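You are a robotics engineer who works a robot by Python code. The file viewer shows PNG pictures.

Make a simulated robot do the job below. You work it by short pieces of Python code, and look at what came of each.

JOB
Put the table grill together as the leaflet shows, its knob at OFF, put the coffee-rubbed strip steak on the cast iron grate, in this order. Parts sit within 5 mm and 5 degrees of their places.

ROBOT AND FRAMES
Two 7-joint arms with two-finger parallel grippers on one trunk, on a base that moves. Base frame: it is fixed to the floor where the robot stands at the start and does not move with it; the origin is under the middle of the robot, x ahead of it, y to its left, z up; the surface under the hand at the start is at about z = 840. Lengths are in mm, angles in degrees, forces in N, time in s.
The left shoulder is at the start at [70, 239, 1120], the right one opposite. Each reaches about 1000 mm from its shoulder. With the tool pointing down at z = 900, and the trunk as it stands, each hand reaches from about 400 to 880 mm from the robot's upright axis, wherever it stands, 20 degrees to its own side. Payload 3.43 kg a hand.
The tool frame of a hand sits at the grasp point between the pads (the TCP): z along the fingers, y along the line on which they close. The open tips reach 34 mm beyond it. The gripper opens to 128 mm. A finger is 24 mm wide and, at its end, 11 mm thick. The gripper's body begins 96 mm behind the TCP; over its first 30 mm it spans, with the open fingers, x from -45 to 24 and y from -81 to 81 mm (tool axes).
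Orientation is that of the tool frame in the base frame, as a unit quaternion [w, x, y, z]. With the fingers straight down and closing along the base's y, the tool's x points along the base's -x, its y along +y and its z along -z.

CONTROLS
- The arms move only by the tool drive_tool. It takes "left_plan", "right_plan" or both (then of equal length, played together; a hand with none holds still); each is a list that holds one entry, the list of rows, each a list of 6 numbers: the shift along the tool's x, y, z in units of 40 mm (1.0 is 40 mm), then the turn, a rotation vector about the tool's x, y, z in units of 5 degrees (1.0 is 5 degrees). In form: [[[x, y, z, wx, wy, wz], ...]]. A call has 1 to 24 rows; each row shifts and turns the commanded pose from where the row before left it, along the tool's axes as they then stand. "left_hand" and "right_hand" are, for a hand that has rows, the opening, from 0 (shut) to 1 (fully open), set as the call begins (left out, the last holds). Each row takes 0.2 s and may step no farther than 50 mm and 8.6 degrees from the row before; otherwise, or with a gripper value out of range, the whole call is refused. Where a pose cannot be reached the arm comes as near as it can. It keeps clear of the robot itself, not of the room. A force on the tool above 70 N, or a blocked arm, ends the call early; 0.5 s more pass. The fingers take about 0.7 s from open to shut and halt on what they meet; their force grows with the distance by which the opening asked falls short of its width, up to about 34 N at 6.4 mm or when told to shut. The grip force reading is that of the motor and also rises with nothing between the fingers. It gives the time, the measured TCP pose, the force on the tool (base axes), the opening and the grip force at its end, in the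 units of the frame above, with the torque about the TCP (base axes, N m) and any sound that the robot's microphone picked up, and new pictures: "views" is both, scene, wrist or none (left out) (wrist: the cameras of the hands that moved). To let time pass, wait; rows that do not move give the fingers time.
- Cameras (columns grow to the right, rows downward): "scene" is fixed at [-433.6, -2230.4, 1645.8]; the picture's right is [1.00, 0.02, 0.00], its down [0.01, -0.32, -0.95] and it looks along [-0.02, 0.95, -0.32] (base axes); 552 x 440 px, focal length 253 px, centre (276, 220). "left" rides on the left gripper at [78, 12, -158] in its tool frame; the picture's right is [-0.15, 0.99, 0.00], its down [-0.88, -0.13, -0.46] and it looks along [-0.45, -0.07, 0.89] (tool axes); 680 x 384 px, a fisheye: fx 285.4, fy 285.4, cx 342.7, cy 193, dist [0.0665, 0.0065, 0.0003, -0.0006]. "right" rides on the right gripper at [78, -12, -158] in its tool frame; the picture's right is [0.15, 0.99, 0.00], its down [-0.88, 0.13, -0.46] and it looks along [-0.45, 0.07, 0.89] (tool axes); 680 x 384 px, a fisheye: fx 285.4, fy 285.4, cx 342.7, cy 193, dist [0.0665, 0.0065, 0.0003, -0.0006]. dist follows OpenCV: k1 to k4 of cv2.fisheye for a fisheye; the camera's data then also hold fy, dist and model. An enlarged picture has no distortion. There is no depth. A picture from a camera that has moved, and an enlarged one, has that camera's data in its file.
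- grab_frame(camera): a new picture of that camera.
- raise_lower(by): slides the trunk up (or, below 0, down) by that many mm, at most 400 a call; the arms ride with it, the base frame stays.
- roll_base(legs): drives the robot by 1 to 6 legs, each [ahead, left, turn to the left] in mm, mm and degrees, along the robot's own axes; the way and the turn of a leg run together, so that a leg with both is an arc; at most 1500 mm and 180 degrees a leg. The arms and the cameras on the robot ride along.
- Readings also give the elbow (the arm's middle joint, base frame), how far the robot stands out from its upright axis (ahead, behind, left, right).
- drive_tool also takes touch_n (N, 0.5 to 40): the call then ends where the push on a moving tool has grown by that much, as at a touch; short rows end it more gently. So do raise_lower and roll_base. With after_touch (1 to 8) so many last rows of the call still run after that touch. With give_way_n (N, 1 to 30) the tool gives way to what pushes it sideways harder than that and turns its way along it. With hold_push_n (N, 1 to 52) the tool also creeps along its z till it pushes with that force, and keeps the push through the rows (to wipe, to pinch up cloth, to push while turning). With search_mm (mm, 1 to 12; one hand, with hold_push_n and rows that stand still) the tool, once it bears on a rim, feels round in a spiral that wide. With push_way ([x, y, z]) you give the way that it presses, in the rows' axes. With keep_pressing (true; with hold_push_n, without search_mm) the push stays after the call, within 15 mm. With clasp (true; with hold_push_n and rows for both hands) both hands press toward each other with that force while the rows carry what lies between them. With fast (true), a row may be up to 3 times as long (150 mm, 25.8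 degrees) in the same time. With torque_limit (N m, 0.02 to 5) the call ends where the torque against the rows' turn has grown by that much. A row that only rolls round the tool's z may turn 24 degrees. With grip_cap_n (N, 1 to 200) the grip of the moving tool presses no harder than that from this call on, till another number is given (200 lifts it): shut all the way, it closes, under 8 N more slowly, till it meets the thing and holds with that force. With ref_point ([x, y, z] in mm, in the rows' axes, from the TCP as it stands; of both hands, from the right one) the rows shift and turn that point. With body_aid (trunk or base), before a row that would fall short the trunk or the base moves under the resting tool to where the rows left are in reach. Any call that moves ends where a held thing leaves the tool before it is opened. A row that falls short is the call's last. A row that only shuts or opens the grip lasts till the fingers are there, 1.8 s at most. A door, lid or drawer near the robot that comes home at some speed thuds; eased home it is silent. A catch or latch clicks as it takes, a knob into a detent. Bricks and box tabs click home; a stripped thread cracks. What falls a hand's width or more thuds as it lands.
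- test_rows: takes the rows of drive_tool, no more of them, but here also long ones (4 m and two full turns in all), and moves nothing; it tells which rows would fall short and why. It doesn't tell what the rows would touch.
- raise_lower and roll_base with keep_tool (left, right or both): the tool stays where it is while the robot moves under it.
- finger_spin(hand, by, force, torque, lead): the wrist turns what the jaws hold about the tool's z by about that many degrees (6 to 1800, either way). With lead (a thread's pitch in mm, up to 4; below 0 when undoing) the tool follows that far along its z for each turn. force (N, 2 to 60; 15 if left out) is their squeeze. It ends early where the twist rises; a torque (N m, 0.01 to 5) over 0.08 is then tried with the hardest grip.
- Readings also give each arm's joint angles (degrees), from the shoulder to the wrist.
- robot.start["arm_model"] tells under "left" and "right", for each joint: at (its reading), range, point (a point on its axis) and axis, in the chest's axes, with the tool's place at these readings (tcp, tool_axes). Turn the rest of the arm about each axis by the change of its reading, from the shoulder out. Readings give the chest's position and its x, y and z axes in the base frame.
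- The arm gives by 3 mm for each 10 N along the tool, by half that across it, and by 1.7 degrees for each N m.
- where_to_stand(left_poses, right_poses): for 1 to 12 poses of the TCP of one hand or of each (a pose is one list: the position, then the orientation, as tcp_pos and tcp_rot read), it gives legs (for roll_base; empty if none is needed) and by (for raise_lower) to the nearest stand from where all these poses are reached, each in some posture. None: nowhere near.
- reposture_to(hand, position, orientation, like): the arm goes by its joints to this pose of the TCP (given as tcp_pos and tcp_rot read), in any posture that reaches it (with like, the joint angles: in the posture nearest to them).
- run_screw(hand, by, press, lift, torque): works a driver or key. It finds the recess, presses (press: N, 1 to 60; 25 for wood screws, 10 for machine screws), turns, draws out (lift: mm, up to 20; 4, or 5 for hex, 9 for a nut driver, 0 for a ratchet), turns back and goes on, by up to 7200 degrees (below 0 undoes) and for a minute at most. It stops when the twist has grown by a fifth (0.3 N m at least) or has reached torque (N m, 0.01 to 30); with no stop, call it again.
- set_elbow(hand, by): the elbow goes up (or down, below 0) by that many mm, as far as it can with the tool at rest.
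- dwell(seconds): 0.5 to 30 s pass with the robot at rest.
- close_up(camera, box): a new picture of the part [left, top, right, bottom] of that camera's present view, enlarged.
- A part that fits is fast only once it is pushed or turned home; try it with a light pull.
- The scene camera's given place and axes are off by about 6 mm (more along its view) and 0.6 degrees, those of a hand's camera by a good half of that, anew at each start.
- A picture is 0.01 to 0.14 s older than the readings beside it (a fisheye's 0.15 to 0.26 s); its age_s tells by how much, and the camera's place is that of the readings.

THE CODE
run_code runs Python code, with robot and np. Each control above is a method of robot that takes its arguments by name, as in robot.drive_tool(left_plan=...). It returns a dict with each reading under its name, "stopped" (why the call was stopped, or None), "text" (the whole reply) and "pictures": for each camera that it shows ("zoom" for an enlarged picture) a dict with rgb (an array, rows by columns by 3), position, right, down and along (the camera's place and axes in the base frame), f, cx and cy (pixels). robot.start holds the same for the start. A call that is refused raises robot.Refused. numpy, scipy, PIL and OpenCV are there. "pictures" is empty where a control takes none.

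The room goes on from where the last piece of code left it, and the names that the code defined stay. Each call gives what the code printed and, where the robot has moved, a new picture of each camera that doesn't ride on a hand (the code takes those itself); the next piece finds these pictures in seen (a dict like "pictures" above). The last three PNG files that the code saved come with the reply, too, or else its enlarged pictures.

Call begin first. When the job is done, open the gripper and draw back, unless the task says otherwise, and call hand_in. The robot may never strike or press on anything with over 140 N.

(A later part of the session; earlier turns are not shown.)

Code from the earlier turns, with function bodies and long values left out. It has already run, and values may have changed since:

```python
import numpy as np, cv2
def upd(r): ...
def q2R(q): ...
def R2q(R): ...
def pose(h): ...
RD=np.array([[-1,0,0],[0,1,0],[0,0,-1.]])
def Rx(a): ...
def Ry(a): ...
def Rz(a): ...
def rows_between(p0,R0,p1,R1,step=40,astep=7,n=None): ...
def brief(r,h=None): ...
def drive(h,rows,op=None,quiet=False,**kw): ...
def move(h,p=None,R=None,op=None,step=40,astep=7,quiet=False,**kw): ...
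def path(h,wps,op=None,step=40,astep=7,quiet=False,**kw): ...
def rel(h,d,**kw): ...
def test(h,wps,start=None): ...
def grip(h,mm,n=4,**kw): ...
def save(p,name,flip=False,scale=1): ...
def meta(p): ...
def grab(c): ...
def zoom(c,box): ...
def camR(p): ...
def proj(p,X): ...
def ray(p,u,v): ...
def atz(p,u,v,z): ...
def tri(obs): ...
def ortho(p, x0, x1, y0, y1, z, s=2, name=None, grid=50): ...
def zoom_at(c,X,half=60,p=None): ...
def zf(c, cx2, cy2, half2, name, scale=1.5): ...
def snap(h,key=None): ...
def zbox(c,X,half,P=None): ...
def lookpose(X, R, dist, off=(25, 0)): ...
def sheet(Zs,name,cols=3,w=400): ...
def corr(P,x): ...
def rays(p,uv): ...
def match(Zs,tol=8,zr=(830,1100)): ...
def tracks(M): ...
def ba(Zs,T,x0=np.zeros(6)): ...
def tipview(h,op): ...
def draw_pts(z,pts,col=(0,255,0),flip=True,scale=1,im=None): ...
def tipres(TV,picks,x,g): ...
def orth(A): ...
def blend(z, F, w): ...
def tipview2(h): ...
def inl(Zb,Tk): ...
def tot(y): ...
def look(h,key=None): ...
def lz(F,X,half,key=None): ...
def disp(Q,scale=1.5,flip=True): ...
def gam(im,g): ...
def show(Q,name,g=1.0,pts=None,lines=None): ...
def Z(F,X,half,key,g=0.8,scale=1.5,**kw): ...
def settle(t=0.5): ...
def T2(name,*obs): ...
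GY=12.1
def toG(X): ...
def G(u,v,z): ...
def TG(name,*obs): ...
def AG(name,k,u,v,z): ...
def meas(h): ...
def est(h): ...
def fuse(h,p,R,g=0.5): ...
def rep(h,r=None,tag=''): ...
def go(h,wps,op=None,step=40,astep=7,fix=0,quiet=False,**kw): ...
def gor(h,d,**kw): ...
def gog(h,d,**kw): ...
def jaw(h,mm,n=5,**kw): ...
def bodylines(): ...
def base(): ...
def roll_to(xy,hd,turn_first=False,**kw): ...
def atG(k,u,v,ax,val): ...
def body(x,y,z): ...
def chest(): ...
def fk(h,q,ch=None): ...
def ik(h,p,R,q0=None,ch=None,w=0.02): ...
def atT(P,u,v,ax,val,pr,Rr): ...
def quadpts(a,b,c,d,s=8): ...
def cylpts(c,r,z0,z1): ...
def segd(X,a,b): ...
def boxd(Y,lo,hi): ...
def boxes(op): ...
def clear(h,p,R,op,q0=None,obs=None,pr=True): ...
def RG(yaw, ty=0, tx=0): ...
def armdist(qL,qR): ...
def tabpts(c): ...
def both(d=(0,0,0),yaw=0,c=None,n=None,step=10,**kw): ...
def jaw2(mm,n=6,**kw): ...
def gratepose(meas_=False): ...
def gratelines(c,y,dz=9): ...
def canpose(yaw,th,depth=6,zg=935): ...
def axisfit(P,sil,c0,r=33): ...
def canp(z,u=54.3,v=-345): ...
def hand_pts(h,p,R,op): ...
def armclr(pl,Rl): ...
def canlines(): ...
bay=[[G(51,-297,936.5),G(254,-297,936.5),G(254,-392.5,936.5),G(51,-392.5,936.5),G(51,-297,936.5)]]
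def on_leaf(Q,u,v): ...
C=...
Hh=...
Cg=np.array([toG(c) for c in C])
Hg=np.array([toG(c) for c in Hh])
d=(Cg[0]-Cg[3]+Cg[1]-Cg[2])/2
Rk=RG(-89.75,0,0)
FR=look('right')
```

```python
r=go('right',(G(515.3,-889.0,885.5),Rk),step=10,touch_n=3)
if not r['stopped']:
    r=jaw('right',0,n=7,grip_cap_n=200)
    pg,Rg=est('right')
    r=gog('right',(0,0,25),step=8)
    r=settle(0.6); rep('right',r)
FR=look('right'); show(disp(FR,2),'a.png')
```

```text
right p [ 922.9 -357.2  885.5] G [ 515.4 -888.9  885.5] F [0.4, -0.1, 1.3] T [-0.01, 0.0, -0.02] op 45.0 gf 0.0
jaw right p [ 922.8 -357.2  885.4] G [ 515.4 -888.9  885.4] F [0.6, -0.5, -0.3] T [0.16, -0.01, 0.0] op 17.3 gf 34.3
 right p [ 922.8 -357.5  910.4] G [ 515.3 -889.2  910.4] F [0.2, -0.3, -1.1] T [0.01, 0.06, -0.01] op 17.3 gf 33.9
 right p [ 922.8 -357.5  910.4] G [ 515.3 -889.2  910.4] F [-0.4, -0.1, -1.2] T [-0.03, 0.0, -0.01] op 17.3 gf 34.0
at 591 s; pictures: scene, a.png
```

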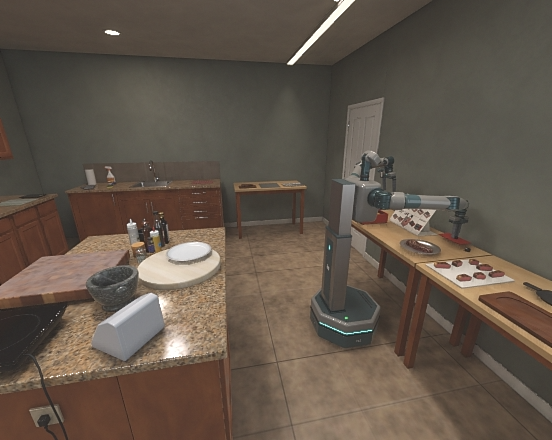

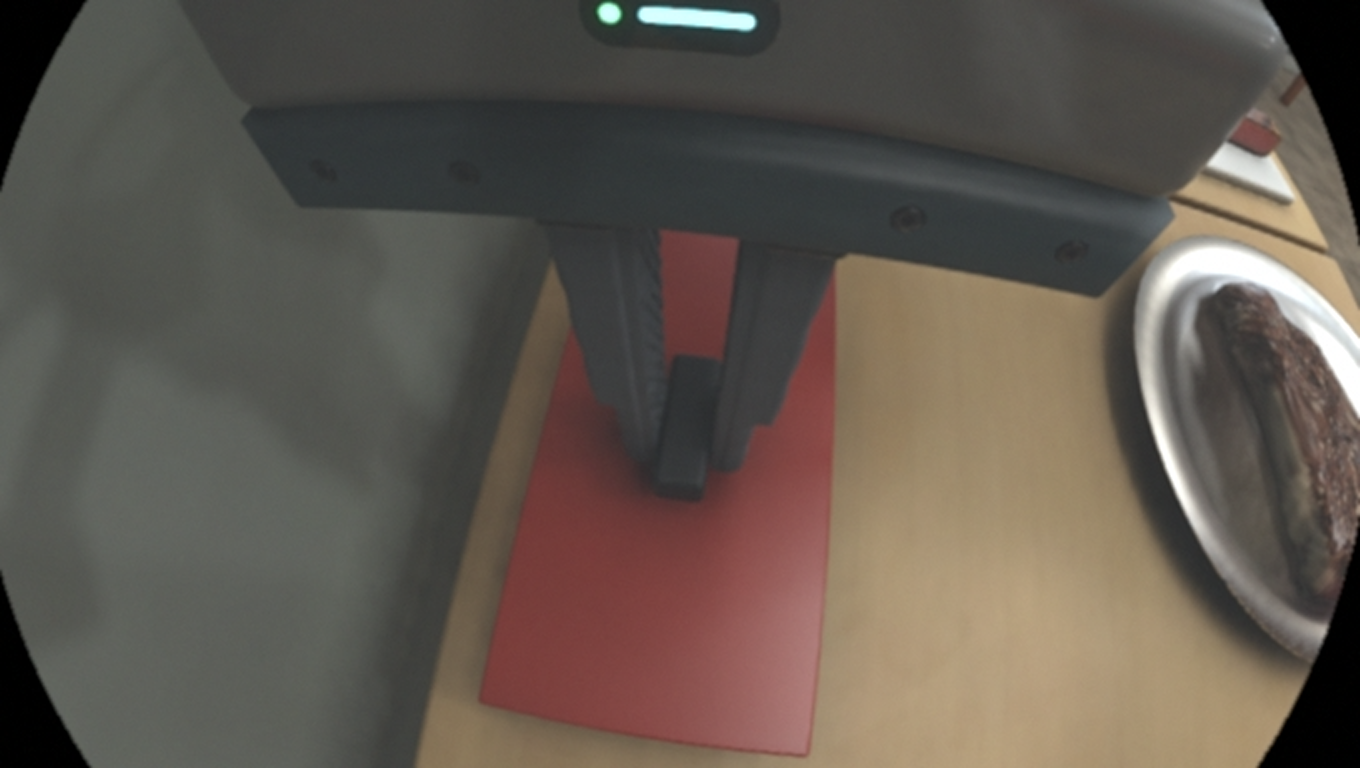

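```python
KT=np.array([Rg.T@(c-pg) for c in C]); print(KT)
W=[(G(500,-900,1000),Rk),(G(330,-950,1120),Rk),(G(200,-950,1180),RG(0,0,0))]
print(test('right',W)['text'])
go('right',W,step=30,astep=6)
r=roll_to(G(-430,-705,0)[:2],GY)
```

```text
[[ 102.61   53.45   37.23]
 [-104.45   53.48   38.44]
 [-103.31  -53.62   36.23]
 [ 102.26  -53.33   35.47]]
6 rows: every row is in reach
every row is in reach
 right p [ 627.8 -482.4 1179.6] G [ 200.6 -949.5 1179.6] F [0.7, 0.4, -2.3] T [0.0, -0.01, -0.03] op 17.3 gf 34.5
base [ -42.  -374.3   11.9] G [-431.62 -703.33    0.  ]
 left p [ 344.8  -37.6 1199.2] G [  17.2 -455.2 1199.2] F [0.0, -0.6, -0.7] T [0.01, 0.02, 0.01] op 128.2 gf 0.0
 right p [ 461.6 -513.9 1179.1] G [  31.6 -945.4 1179.1] F [0.3, -0.1, -1.0] T [-0.01, 0.01, 0.02] op 17.3 gf 33.7
at 600 s; pictures: scene
```

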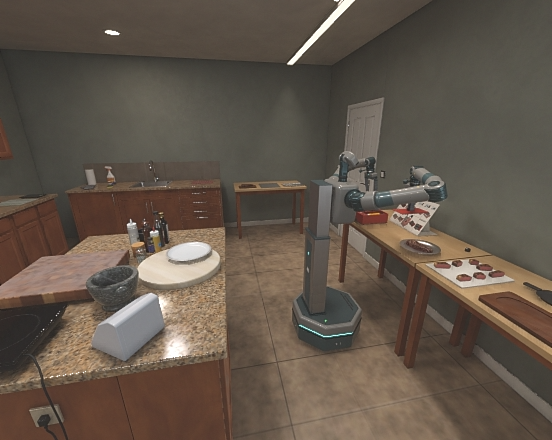

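```python
r=roll_to(G(-430,-200,0)[:2],GY)
pR2,RR2=G(110,-400,1230),RG(0,0,45)
qR,e=ik('right',pR2,RR2); print(e,qR); ptsR=fk('right',qR)[2]; HP=np.r_[hand_pts('right',pR2,RR2,18),pR2+KT@RR2.T]
print(test('right',[(pR2,RR2)])['text'])
for yaw,tl,pos in [(-60,-50,(80,-170,1130)),(-50,-55,(70,-180,1130)),(-45,-55,(50,-190,1130))]:
    Rl=Rz(GY+yaw)@Ry(tl)@RD; pl=G(*pos); c=pl+Rl@[78,12,-158]; X=pR2+RR2@[0,0,40]
    print(yaw,armclr(pl,Rl),toG(c),Rz(-GY)@Rl@[-0.45,-0.07,0.89],'dir in tool',Rl.T@(X-c)/np.linalg.norm(X-c),test('left',[(pl,Rl)])['text'][:60])
```

```text
base [-145.3  114.6   12.3] G [-430.15 -203.64    0.  ]
 left p [ 234.7  453.3 1199.8] G [  12.4   47.9 1199.8] F [0.8, -1.1, 0.6] T [0.0, 0.0, 0.0] op 128.2 gf 0.1
 right p [ 356.5  -21.5 1179.4] G [  32.  -441.9 1179.4] F [0.1, -0.1, -1.2] T [0.04, 0.0, 0.02] op 17.3 gf 34.2
0.004829996753086854 [ 100.09   58.45  -76.28  106.26  -50.48   73.97 -128.11]
2 rows: every row is in reach
every row is in reach
3 rows: every row is in reach
-60 (np.float64(0.0), [90, 45, -79, 135, -110, 55, -143], 157, 380, 275, 1099) [   4.81  -15.76 1171.81] [ 0.42 -0.88 -0.23] dir in tool [-0.68 -0.23  0.69] every row is in reach
3 rows: every row is in reach
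-50 (np.float64(0.0), [88, 42, -79, 142, -128, 63, -121], 141, 364, 261, 1101) [ -32.76  -38.87 1156.73] [ 0.58 -0.8  -0.14] dir in tool [-0.65 -0.29  0.71] every row is in reach
3 rows: left hand would fall short: row 2, 3 (row 2: joint 4 at its end (1 is at the shoulder); short by 28.0 mm and 7.0 degrees; the last pose is in reach with the trunk moved by -100.0 mm; with body_aid the robot looks for a place from which the rows are in reach)
-45 (np.float64(19.1), [92, 38, -82, 143, -129, 68, -112], 131, 357, 240, 1101) [ -64.67  -58.36 1156.73] [ 0.65 -0.75 -0.14] dir in tool [-0.65 -0.27  0.71] left hand would fall short: row 2, 3 (row 2: joint 4 at its
at 603 s; pictures: scene
```

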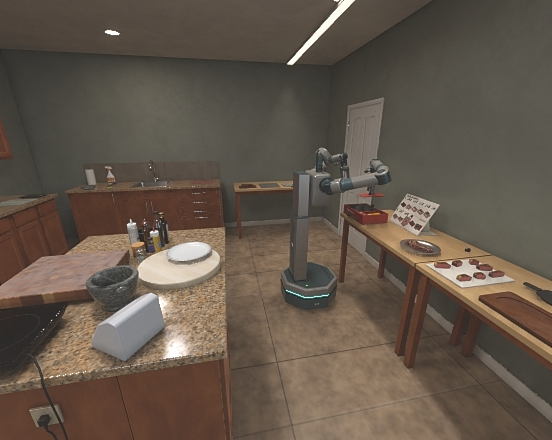

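```python
pR2=G(110,-420,1160)
go('right',(pR2,RR2),step=30,astep=6)
Rl=Rz(GY-65)@Ry(-52)@RD; pl=G(85,-170,1135)
print(test('left',[(pl,Rl)])['text'][:60])
go('left',(pl,Rl)); settle(0.5)
FL=look('left'); p,R=est('right'); KC=[p+R@k for k in KT]
Z(FL,p+R@[0,0,40],90,'a',g=0.6,lines=[KC+[KC[0]]]); show(disp(FL,2),'b.png')
```

```text
right p [ 429.    17.5 1160.4] G [ 111.  -419.  1160.4] F [0.7, 1.0, -1.6] T [-0.08, 0.0, 0.0] op 17.3 gf 34.9
3 rows: every row is in reach
every row is in reach
 left p [ 350.5  255.8 1134.9] G [  84.2 -169.5 1134.9] F [0.6, 0.0, 0.0] T [0.01, 0.0, 0.0] op 128.2 gf 0.1
at 609 s; pictures: scene, a.png, b.png
```

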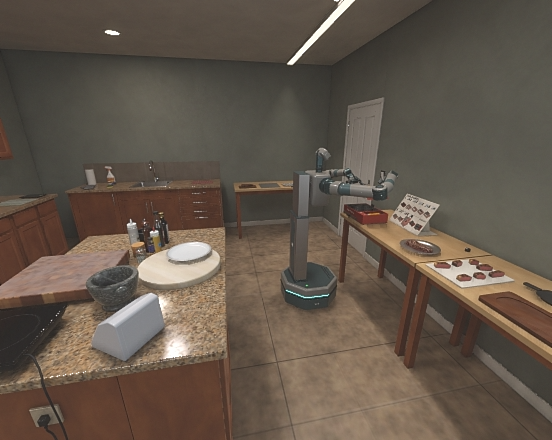

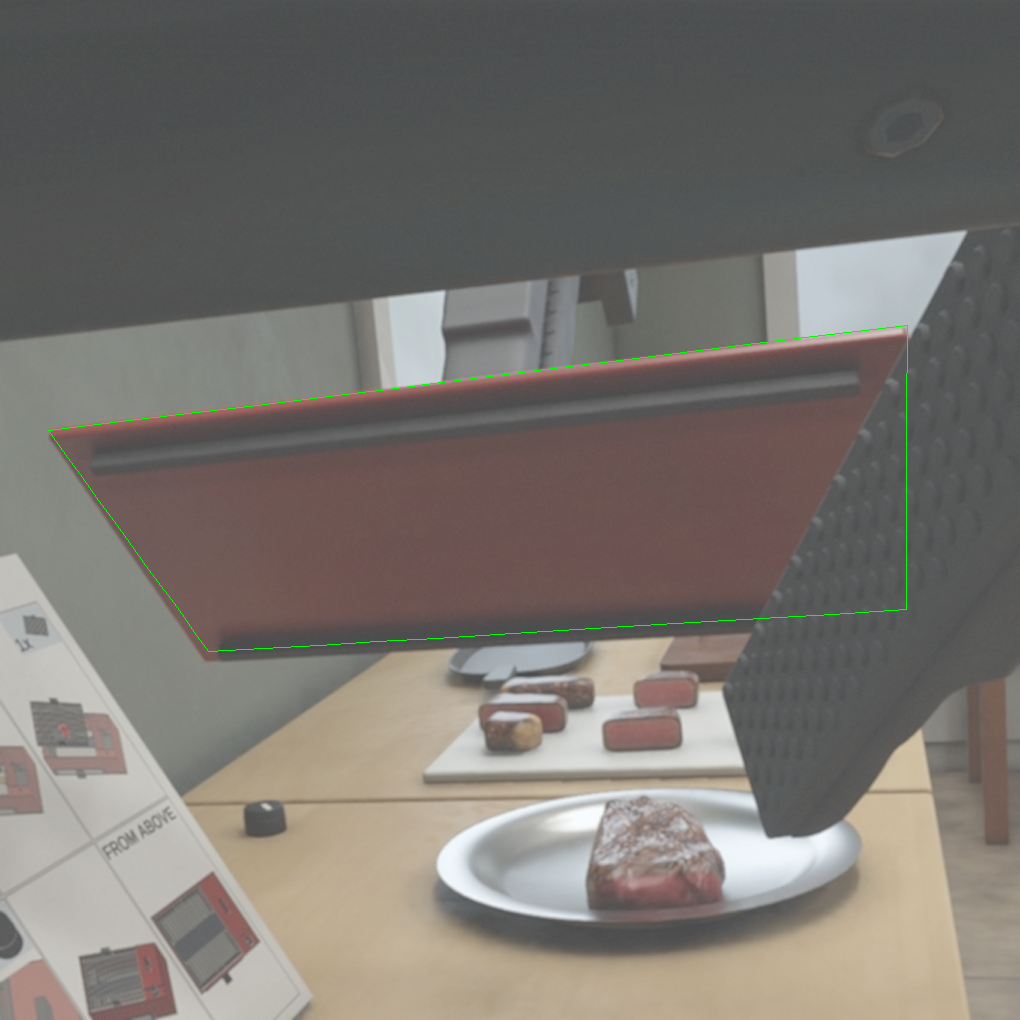

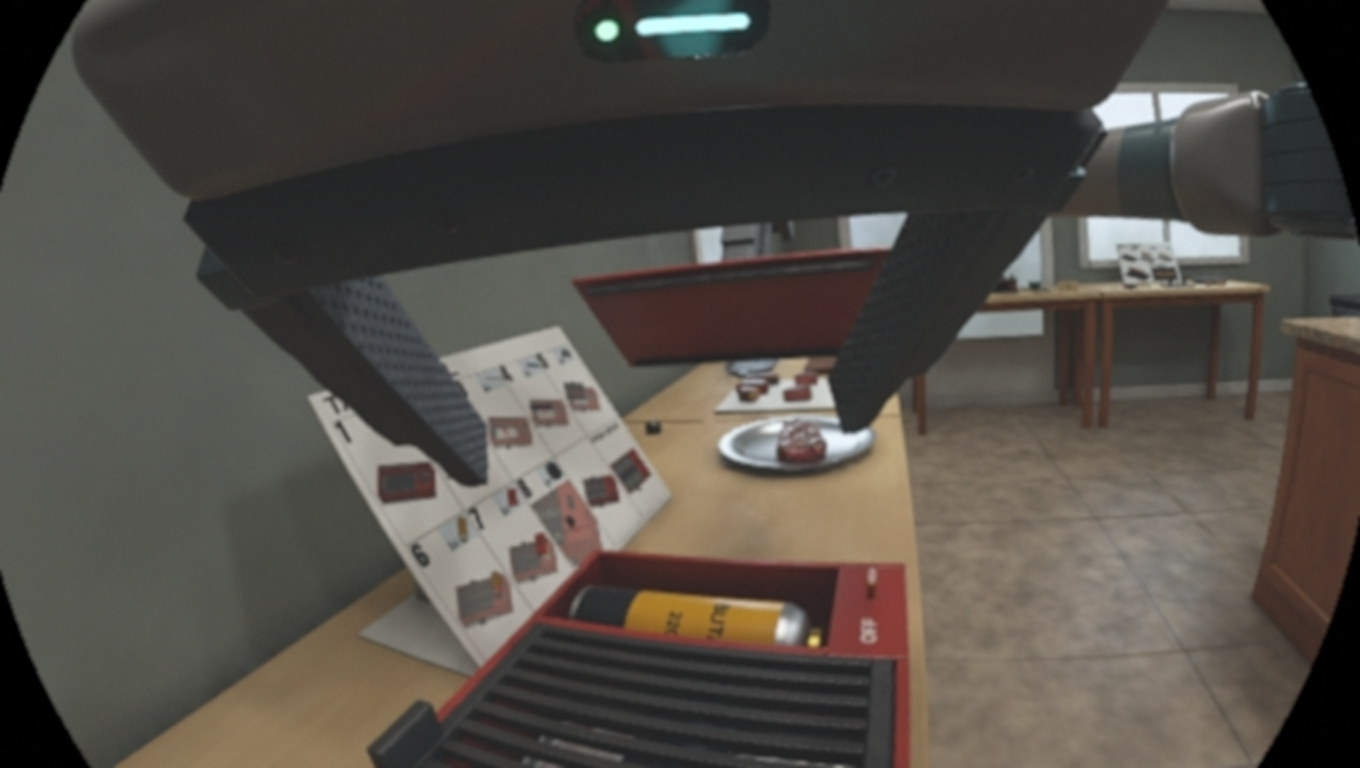

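```python
Rl=Rz(GY-40)@Ry(-25)@RD; pl=G(165,-125,1090)
go('left',(pl,Rl),op=10)
Rc=RG(0,0,0); kc=KT.mean(0)
def covp(dz,u=154.5,v=-345.3): return G(u,v,939+dz)-Rc@kc
go('right',[(G(140,-370,1120),Rc),(covp(35),Rc)],step=30,astep=6,fix=1); settle(0.5)
FL=look('left'); FR=look('right')
def covl():
    p,R=est('right'); KC=[p+R@k for k in KT]; return [KC+[KC[0]]]
Z(FL,G(150,-345,950),110,'a',lines=covl()+bay+bodylines()[:1]); Z(FR,G(80,-345,950),130,'b',lines=covl()+bay+bodylines()[:1])
```

```text
left p [ 420.9  316.6 1089.9] G [ 165.8 -124.8 1089.9] F [0.6, 0.5, -0.9] T [0.02, 0.02, -0.01] op 9.3 gf 0.0
 right p [ 454.9   98.9 1010.7] G [ 153.4 -344.8 1010.7] F [0.1, -1.0, -1.4] T [0.0, 0.01, 0.03] op 17.3 gf 33.5
at 615 s; pictures: scene, a.png, b.png
```

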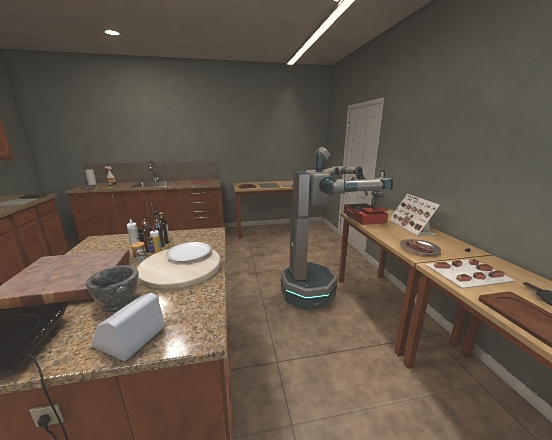

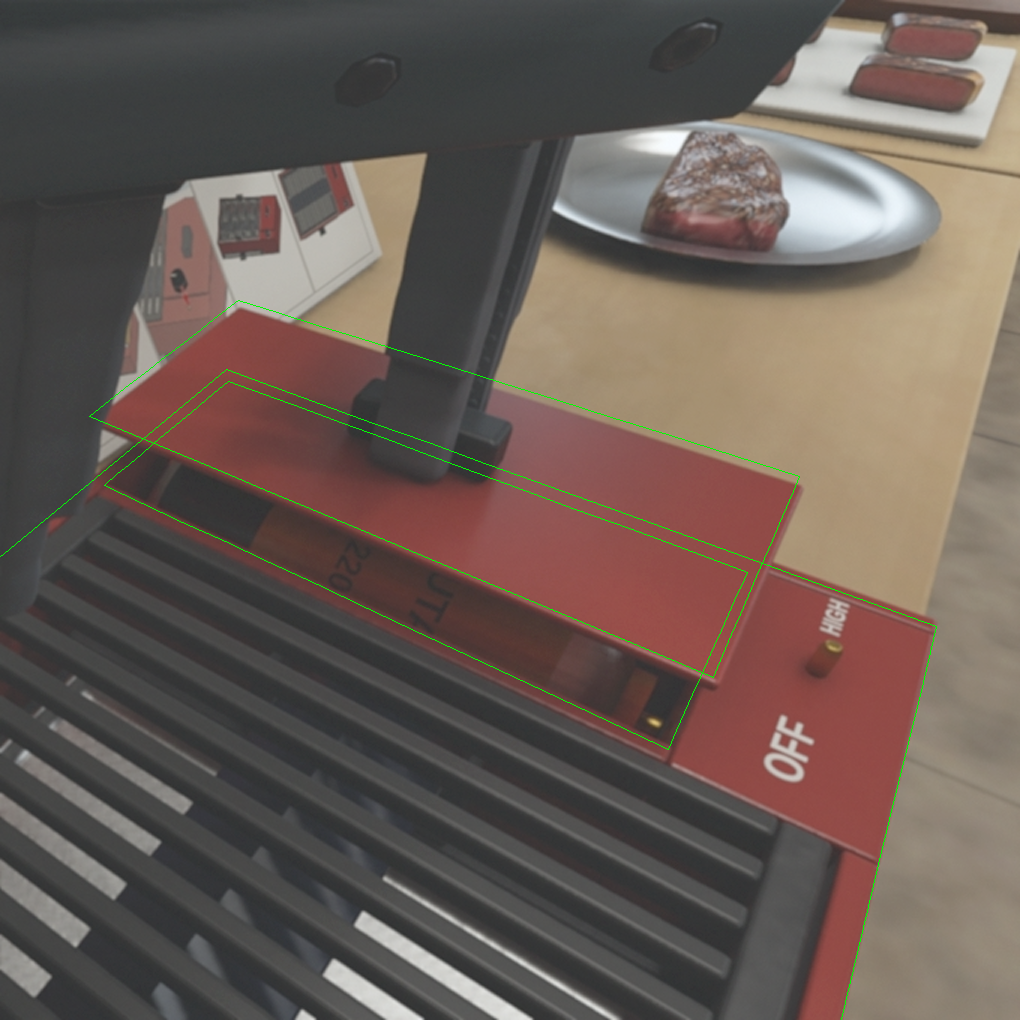

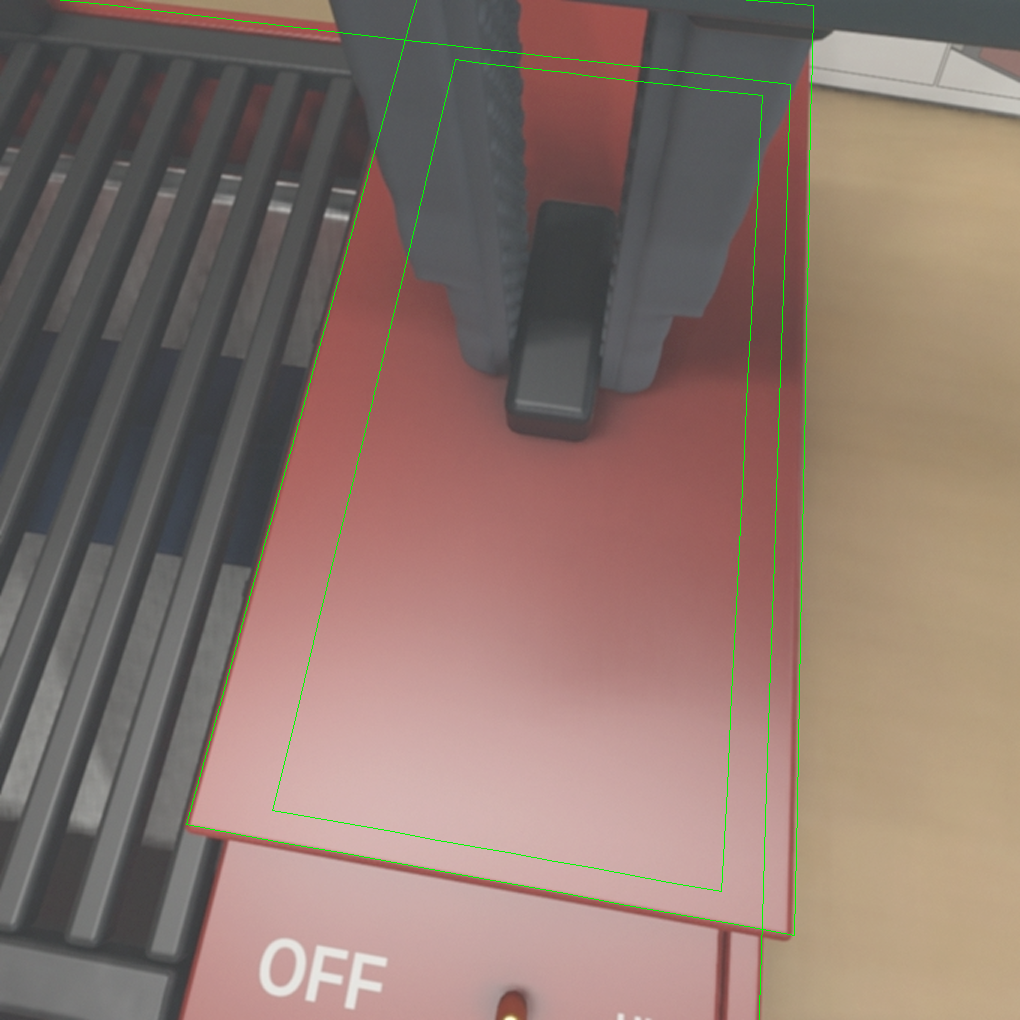

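```python
KT[:,2]=36.9; kc=KT.mean(0)
r=go('right',(covp(10),Rc),step=8,touch_n=2.5,fix=1); settle(0.5)
FL=look('left'); FR=look('right')
Z(FL,G(150,-345,945),100,'a'); Z(FR,G(55,-345,940),100,'b')
```

```text
right p [454.8  98.6 985.6] G [ 153.3 -345.1  985.6] F [0.4, 0.9, -0.9] T [-0.02, 0.01, -0.01] op 17.3 gf 33.9
at 617 s; pictures: scene, a.png, b.png
```

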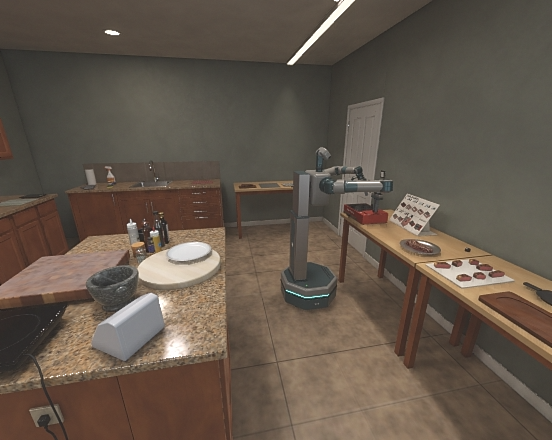

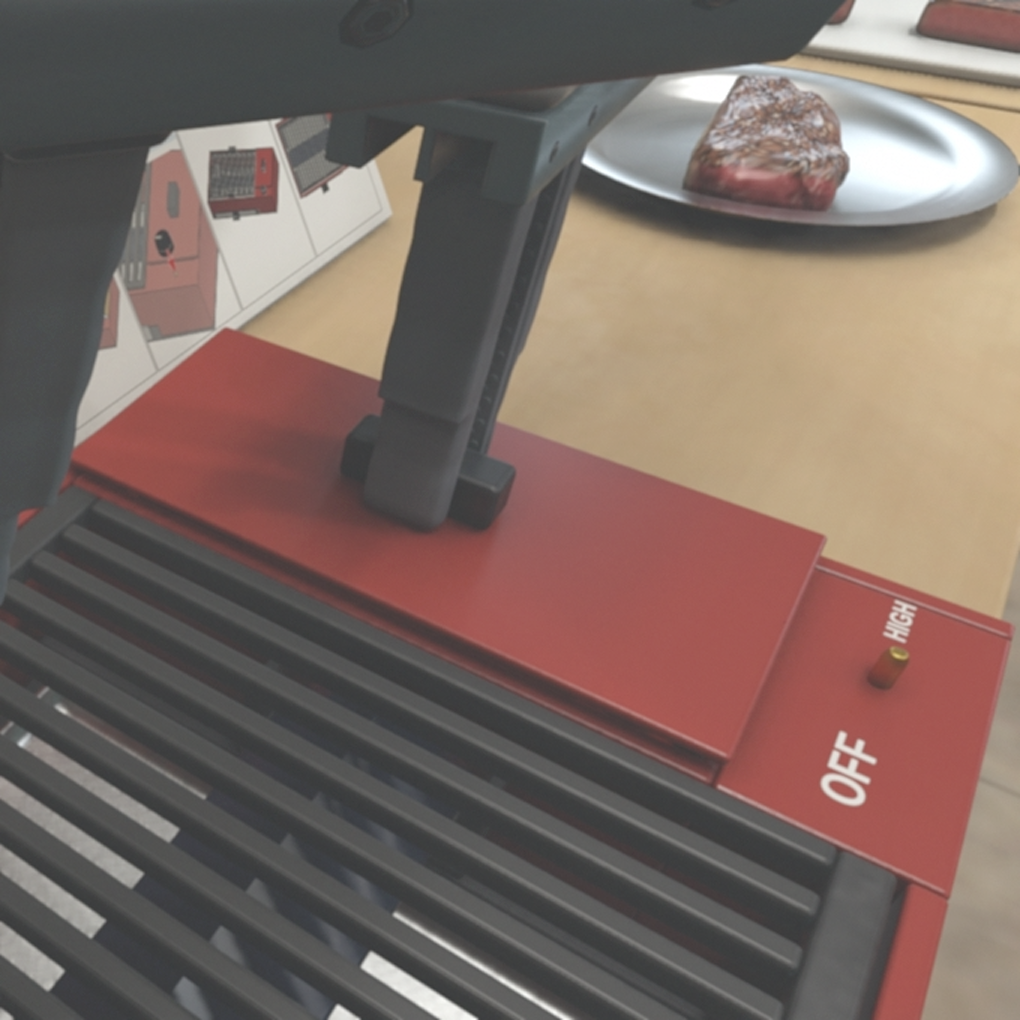

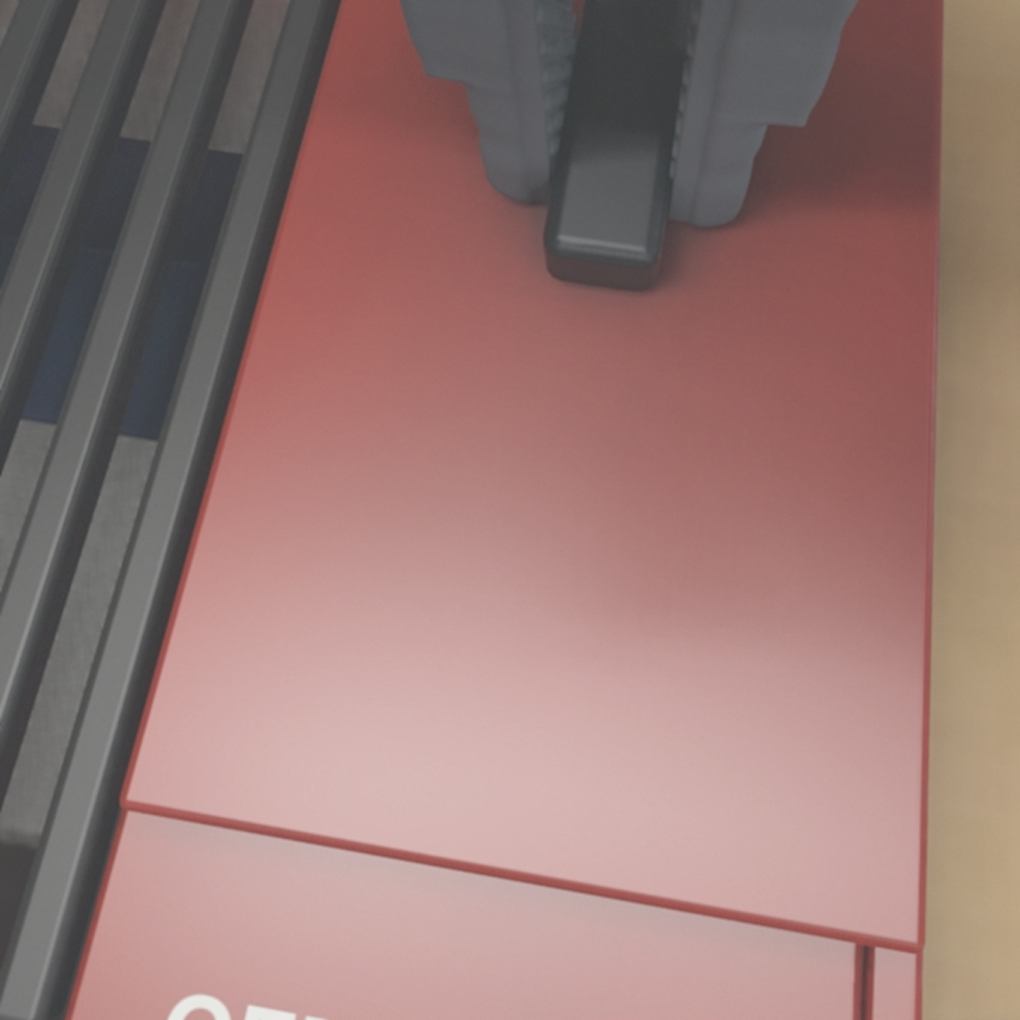

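```python
TG('cov fl',('a',728,758),('b',123,801)); TG('cov fr',('a',825,537),('b',923,942))
AG('cov fl','b',123,801,948.7); AG('cov fr','b',923,942,948.7)
AG('panel left edge','b',75,1000,937.5); AG('body right edge','b',920,1000,936.5);AG('panel right','b',856,1000,937.5)
AG('panel corner L','a',718,787,937.5); AG('cov bl','a',70,459,948.7); AG('cov br','a',226,328,948.7);AG('cov fl','a',728,758,948.7)
```

```text
cov fl [  50.  -292.   947.1] [0.09, 0.09]
cov fr [  50.3 -399.   946.4] [0.4, 0.4]
cov fl [  50.3 -292.6  948.7]
cov fr [  51.  -398.5  948.7]
panel left edge [  26.2 -290.   937.5]
body right edge [  43.  -401.1  936.5]
panel right [  41.9 -392.5  937.5]
panel corner L [  48.7 -290.7  937.5]
cov bl [ 252.9 -288.8  948.7]
cov br [ 254.  -395.   948.7]
cov fl [  50.  -290.4  948.7]
at 617 s; pictures: none, as the robot has not moved
```

```python
r=go('right',(covp(-5,u=155),Rc),step=1.5,touch_n=3.5)
r=settle(0.6); rep('right',r)
FL=look('left'); FR=look('right')
Z(FL,G(150,-345,940),100,'a'); Z(FR,G(55,-345,940),100,'b')
```

```text
right p [455.8  99.3 980.1] G [ 154.4 -344.6  980.1] F [-0.3, 0.6, -0.4] T [-0.05, -0.12, -0.02] op 17.3 gf 33.9
   STOPPED: stopped in row 7 (right hand): the force on the tool changed by as much as was asked; the commanded pose now lies on the row's line, as far along as the tool got
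   >> stopped in row 7 (right hand): the force on the tool changed by as much as was asked; the commanded pose now lies on the row's line, as far along as the tool got
 right p [455.8  99.3 980.1] G [ 154.4 -344.6  980.1] F [0.0, -0.4, -0.5] T [0.01, -0.11, 0.03] op 17.3 gf 34.1
at 619 s; pictures: scene, a.png, b.png
```

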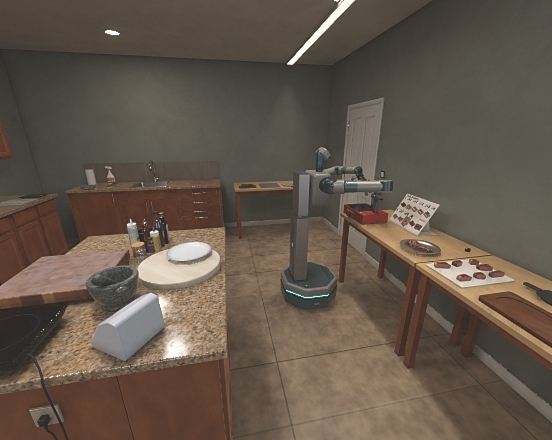

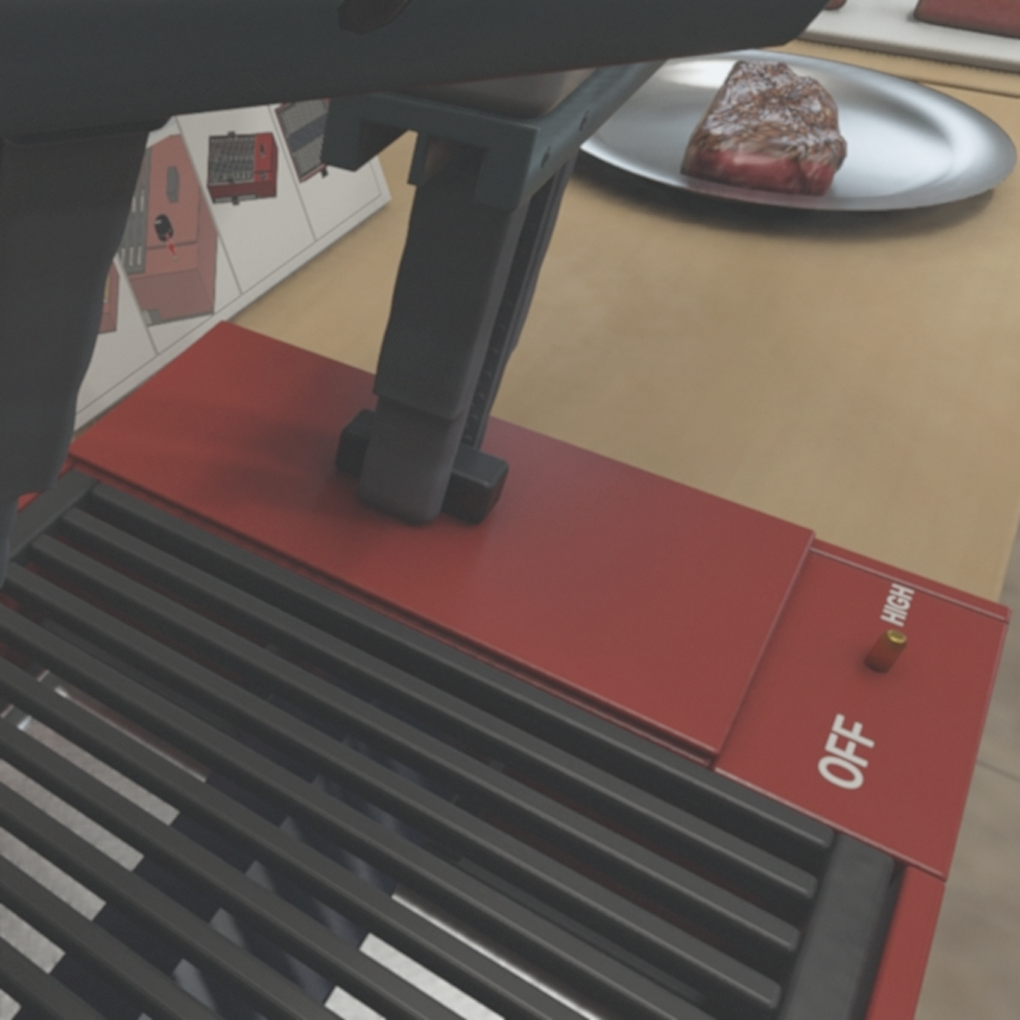

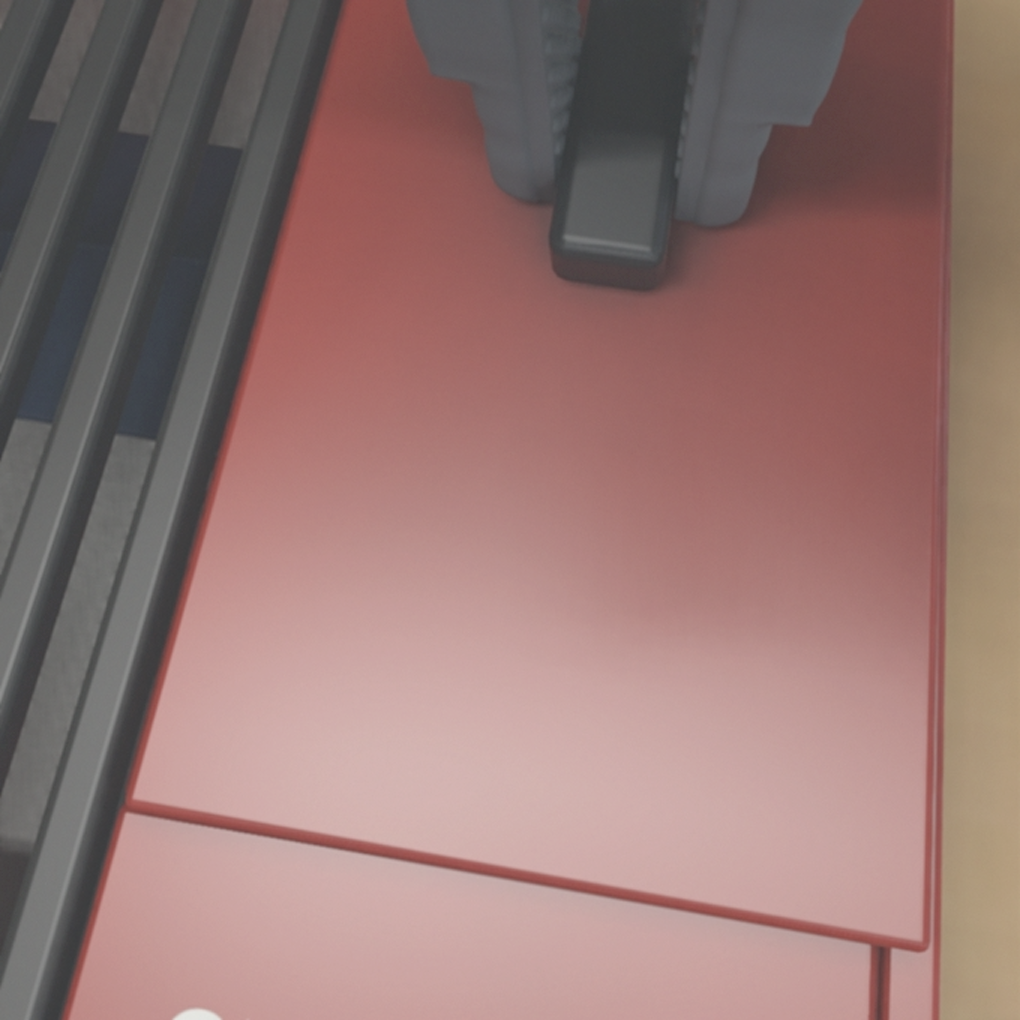

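```python
gog('right',(0,0,2.5),quiet=True)
Rc=RG(-0.35,0,0)
go('right',(covp(7,u=154.3,v=-345.8),Rc),fix=1)
r=go('right',(covp(-5,u=154.3,v=-345.8),Rc),step=1.5,touch_n=3.5)
r=settle(0.6); rep('right',r)
FL=look('left'); FR=look('right')
Z(FL,G(150,-345,940),100,'a'); Z(FR,G(55,-345,940),100,'b')
```

```text
right p [455.2  98.2 982.9] G [ 153.5 -345.6  982.9] F [-0.6, 3.1, -0.9] T [0.05, -0.02, 0.2] op 17.3 gf 34.0
 right p [455.3  98.8 980.8] G [ 153.9 -344.9  980.8] F [-0.2, 1.6, 0.8] T [0.09, -0.12, 0.19] op 17.3 gf 33.9
   STOPPED: stopped in row 5 (right hand): the force on the tool changed by as much as was asked; the commanded pose now lies on the row's line, as far along as the tool got
   >> stopped in row 5 (right hand): the force on the tool changed by as much as was asked; the commanded pose now lies on the row's line, as far along as the tool got
 right p [455.3  98.8 980.8] G [ 153.9 -344.9  980.8] F [0.2, 1.7, 0.9] T [0.04, -0.12, 0.12] op 17.3 gf 33.6
at 623 s; pictures: scene, a.png, b.png
```

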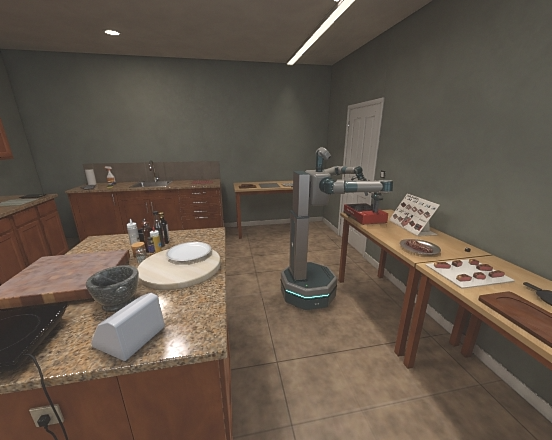

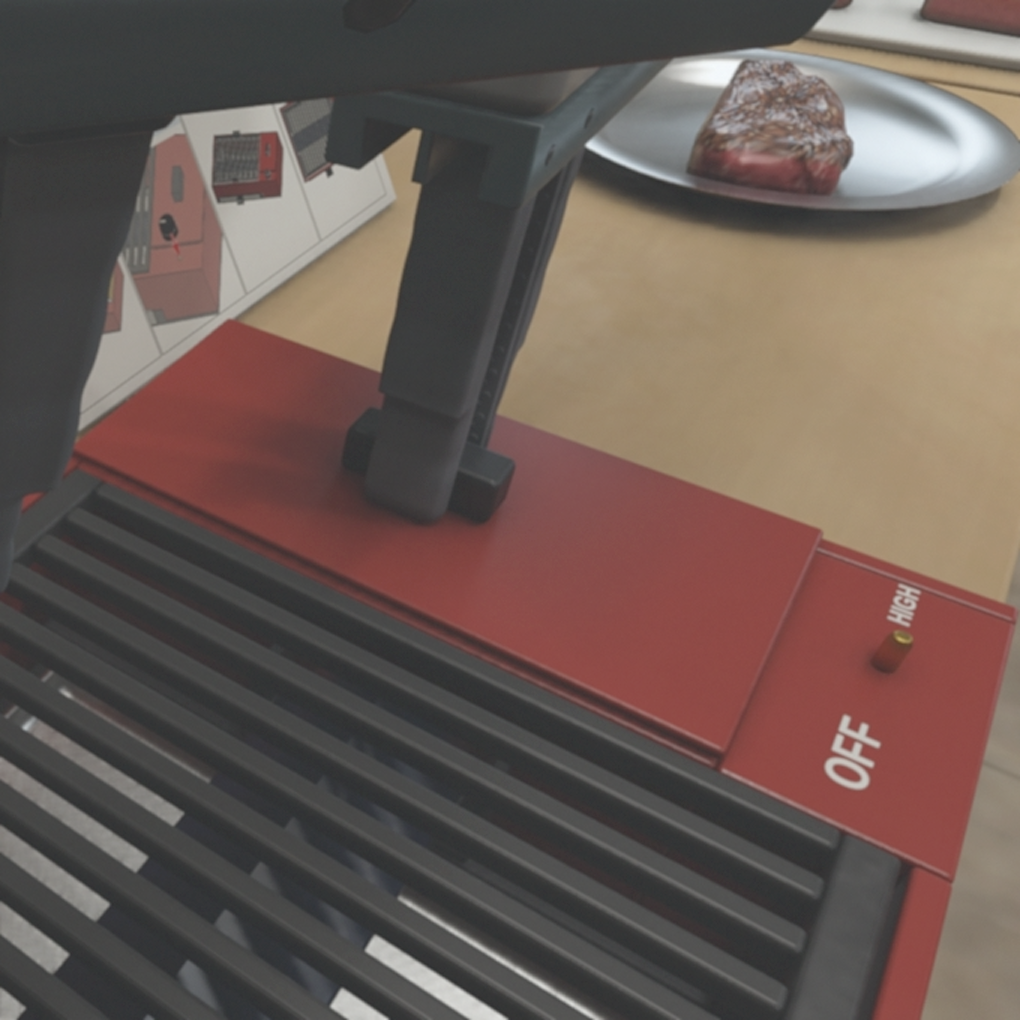

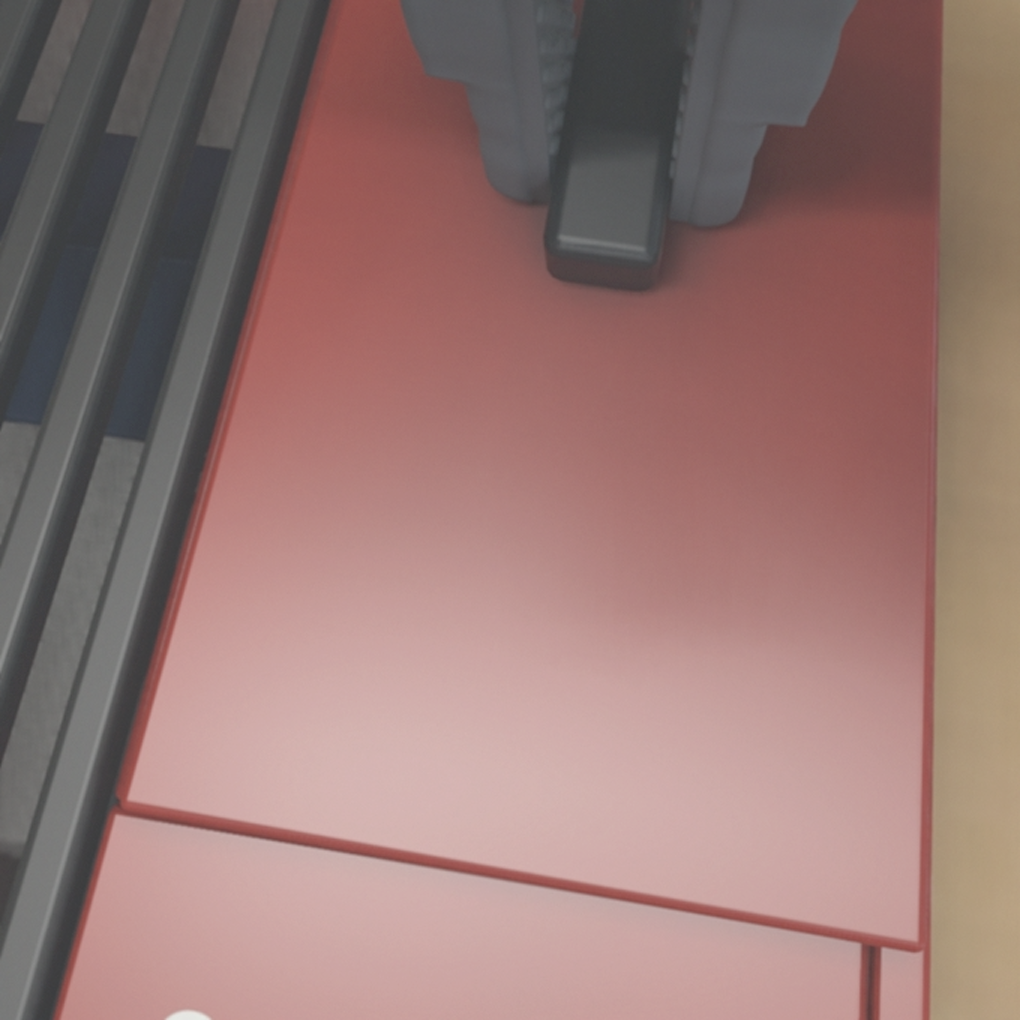

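```python
Rc=RG(0,0,0)
go('right',(G(154.0,-344.7,982),Rc),fix=1)
r=go('right',(G(154.0,-344.7,972),Rc),step=1.0,touch_n=7)
r=settle(0.6); rep('right',r)
FL=look('left'); FR=look('right')
Z(FL,G(150,-345,940),100,'a'); Z(FR,G(55,-345,940),100,'b')
```

```text
right p [455.4  99.  981.7] G [ 153.9 -344.8  981.7] F [-0.7, 0.9, -0.5] T [0.12, -0.03, 0.1] op 17.3 gf 34.4
 right p [455.1  98.7 980.4] G [ 153.6 -345.   980.4] F [-0.4, 0.1, 0.0] T [0.11, -0.11, 0.01] op 17.3 gf 33.6
   STOPPED: stopped in row 6 (right hand): the force on the tool changed by as much as was asked; the commanded pose now lies on the row's line, as far along as the tool got
   >> stopped in row 6 (right hand): the force on the tool changed by as much as was asked; the commanded pose now lies on the row's line, as far along as the tool got
 right p [455.1  98.7 980.4] G [ 153.6 -345.   980.4] F [0.0, -0.1, -0.4] T [0.12, -0.12, -0.02] op 17.3 gf 33.9
at 626 s; pictures: scene, a.png, b.png
```

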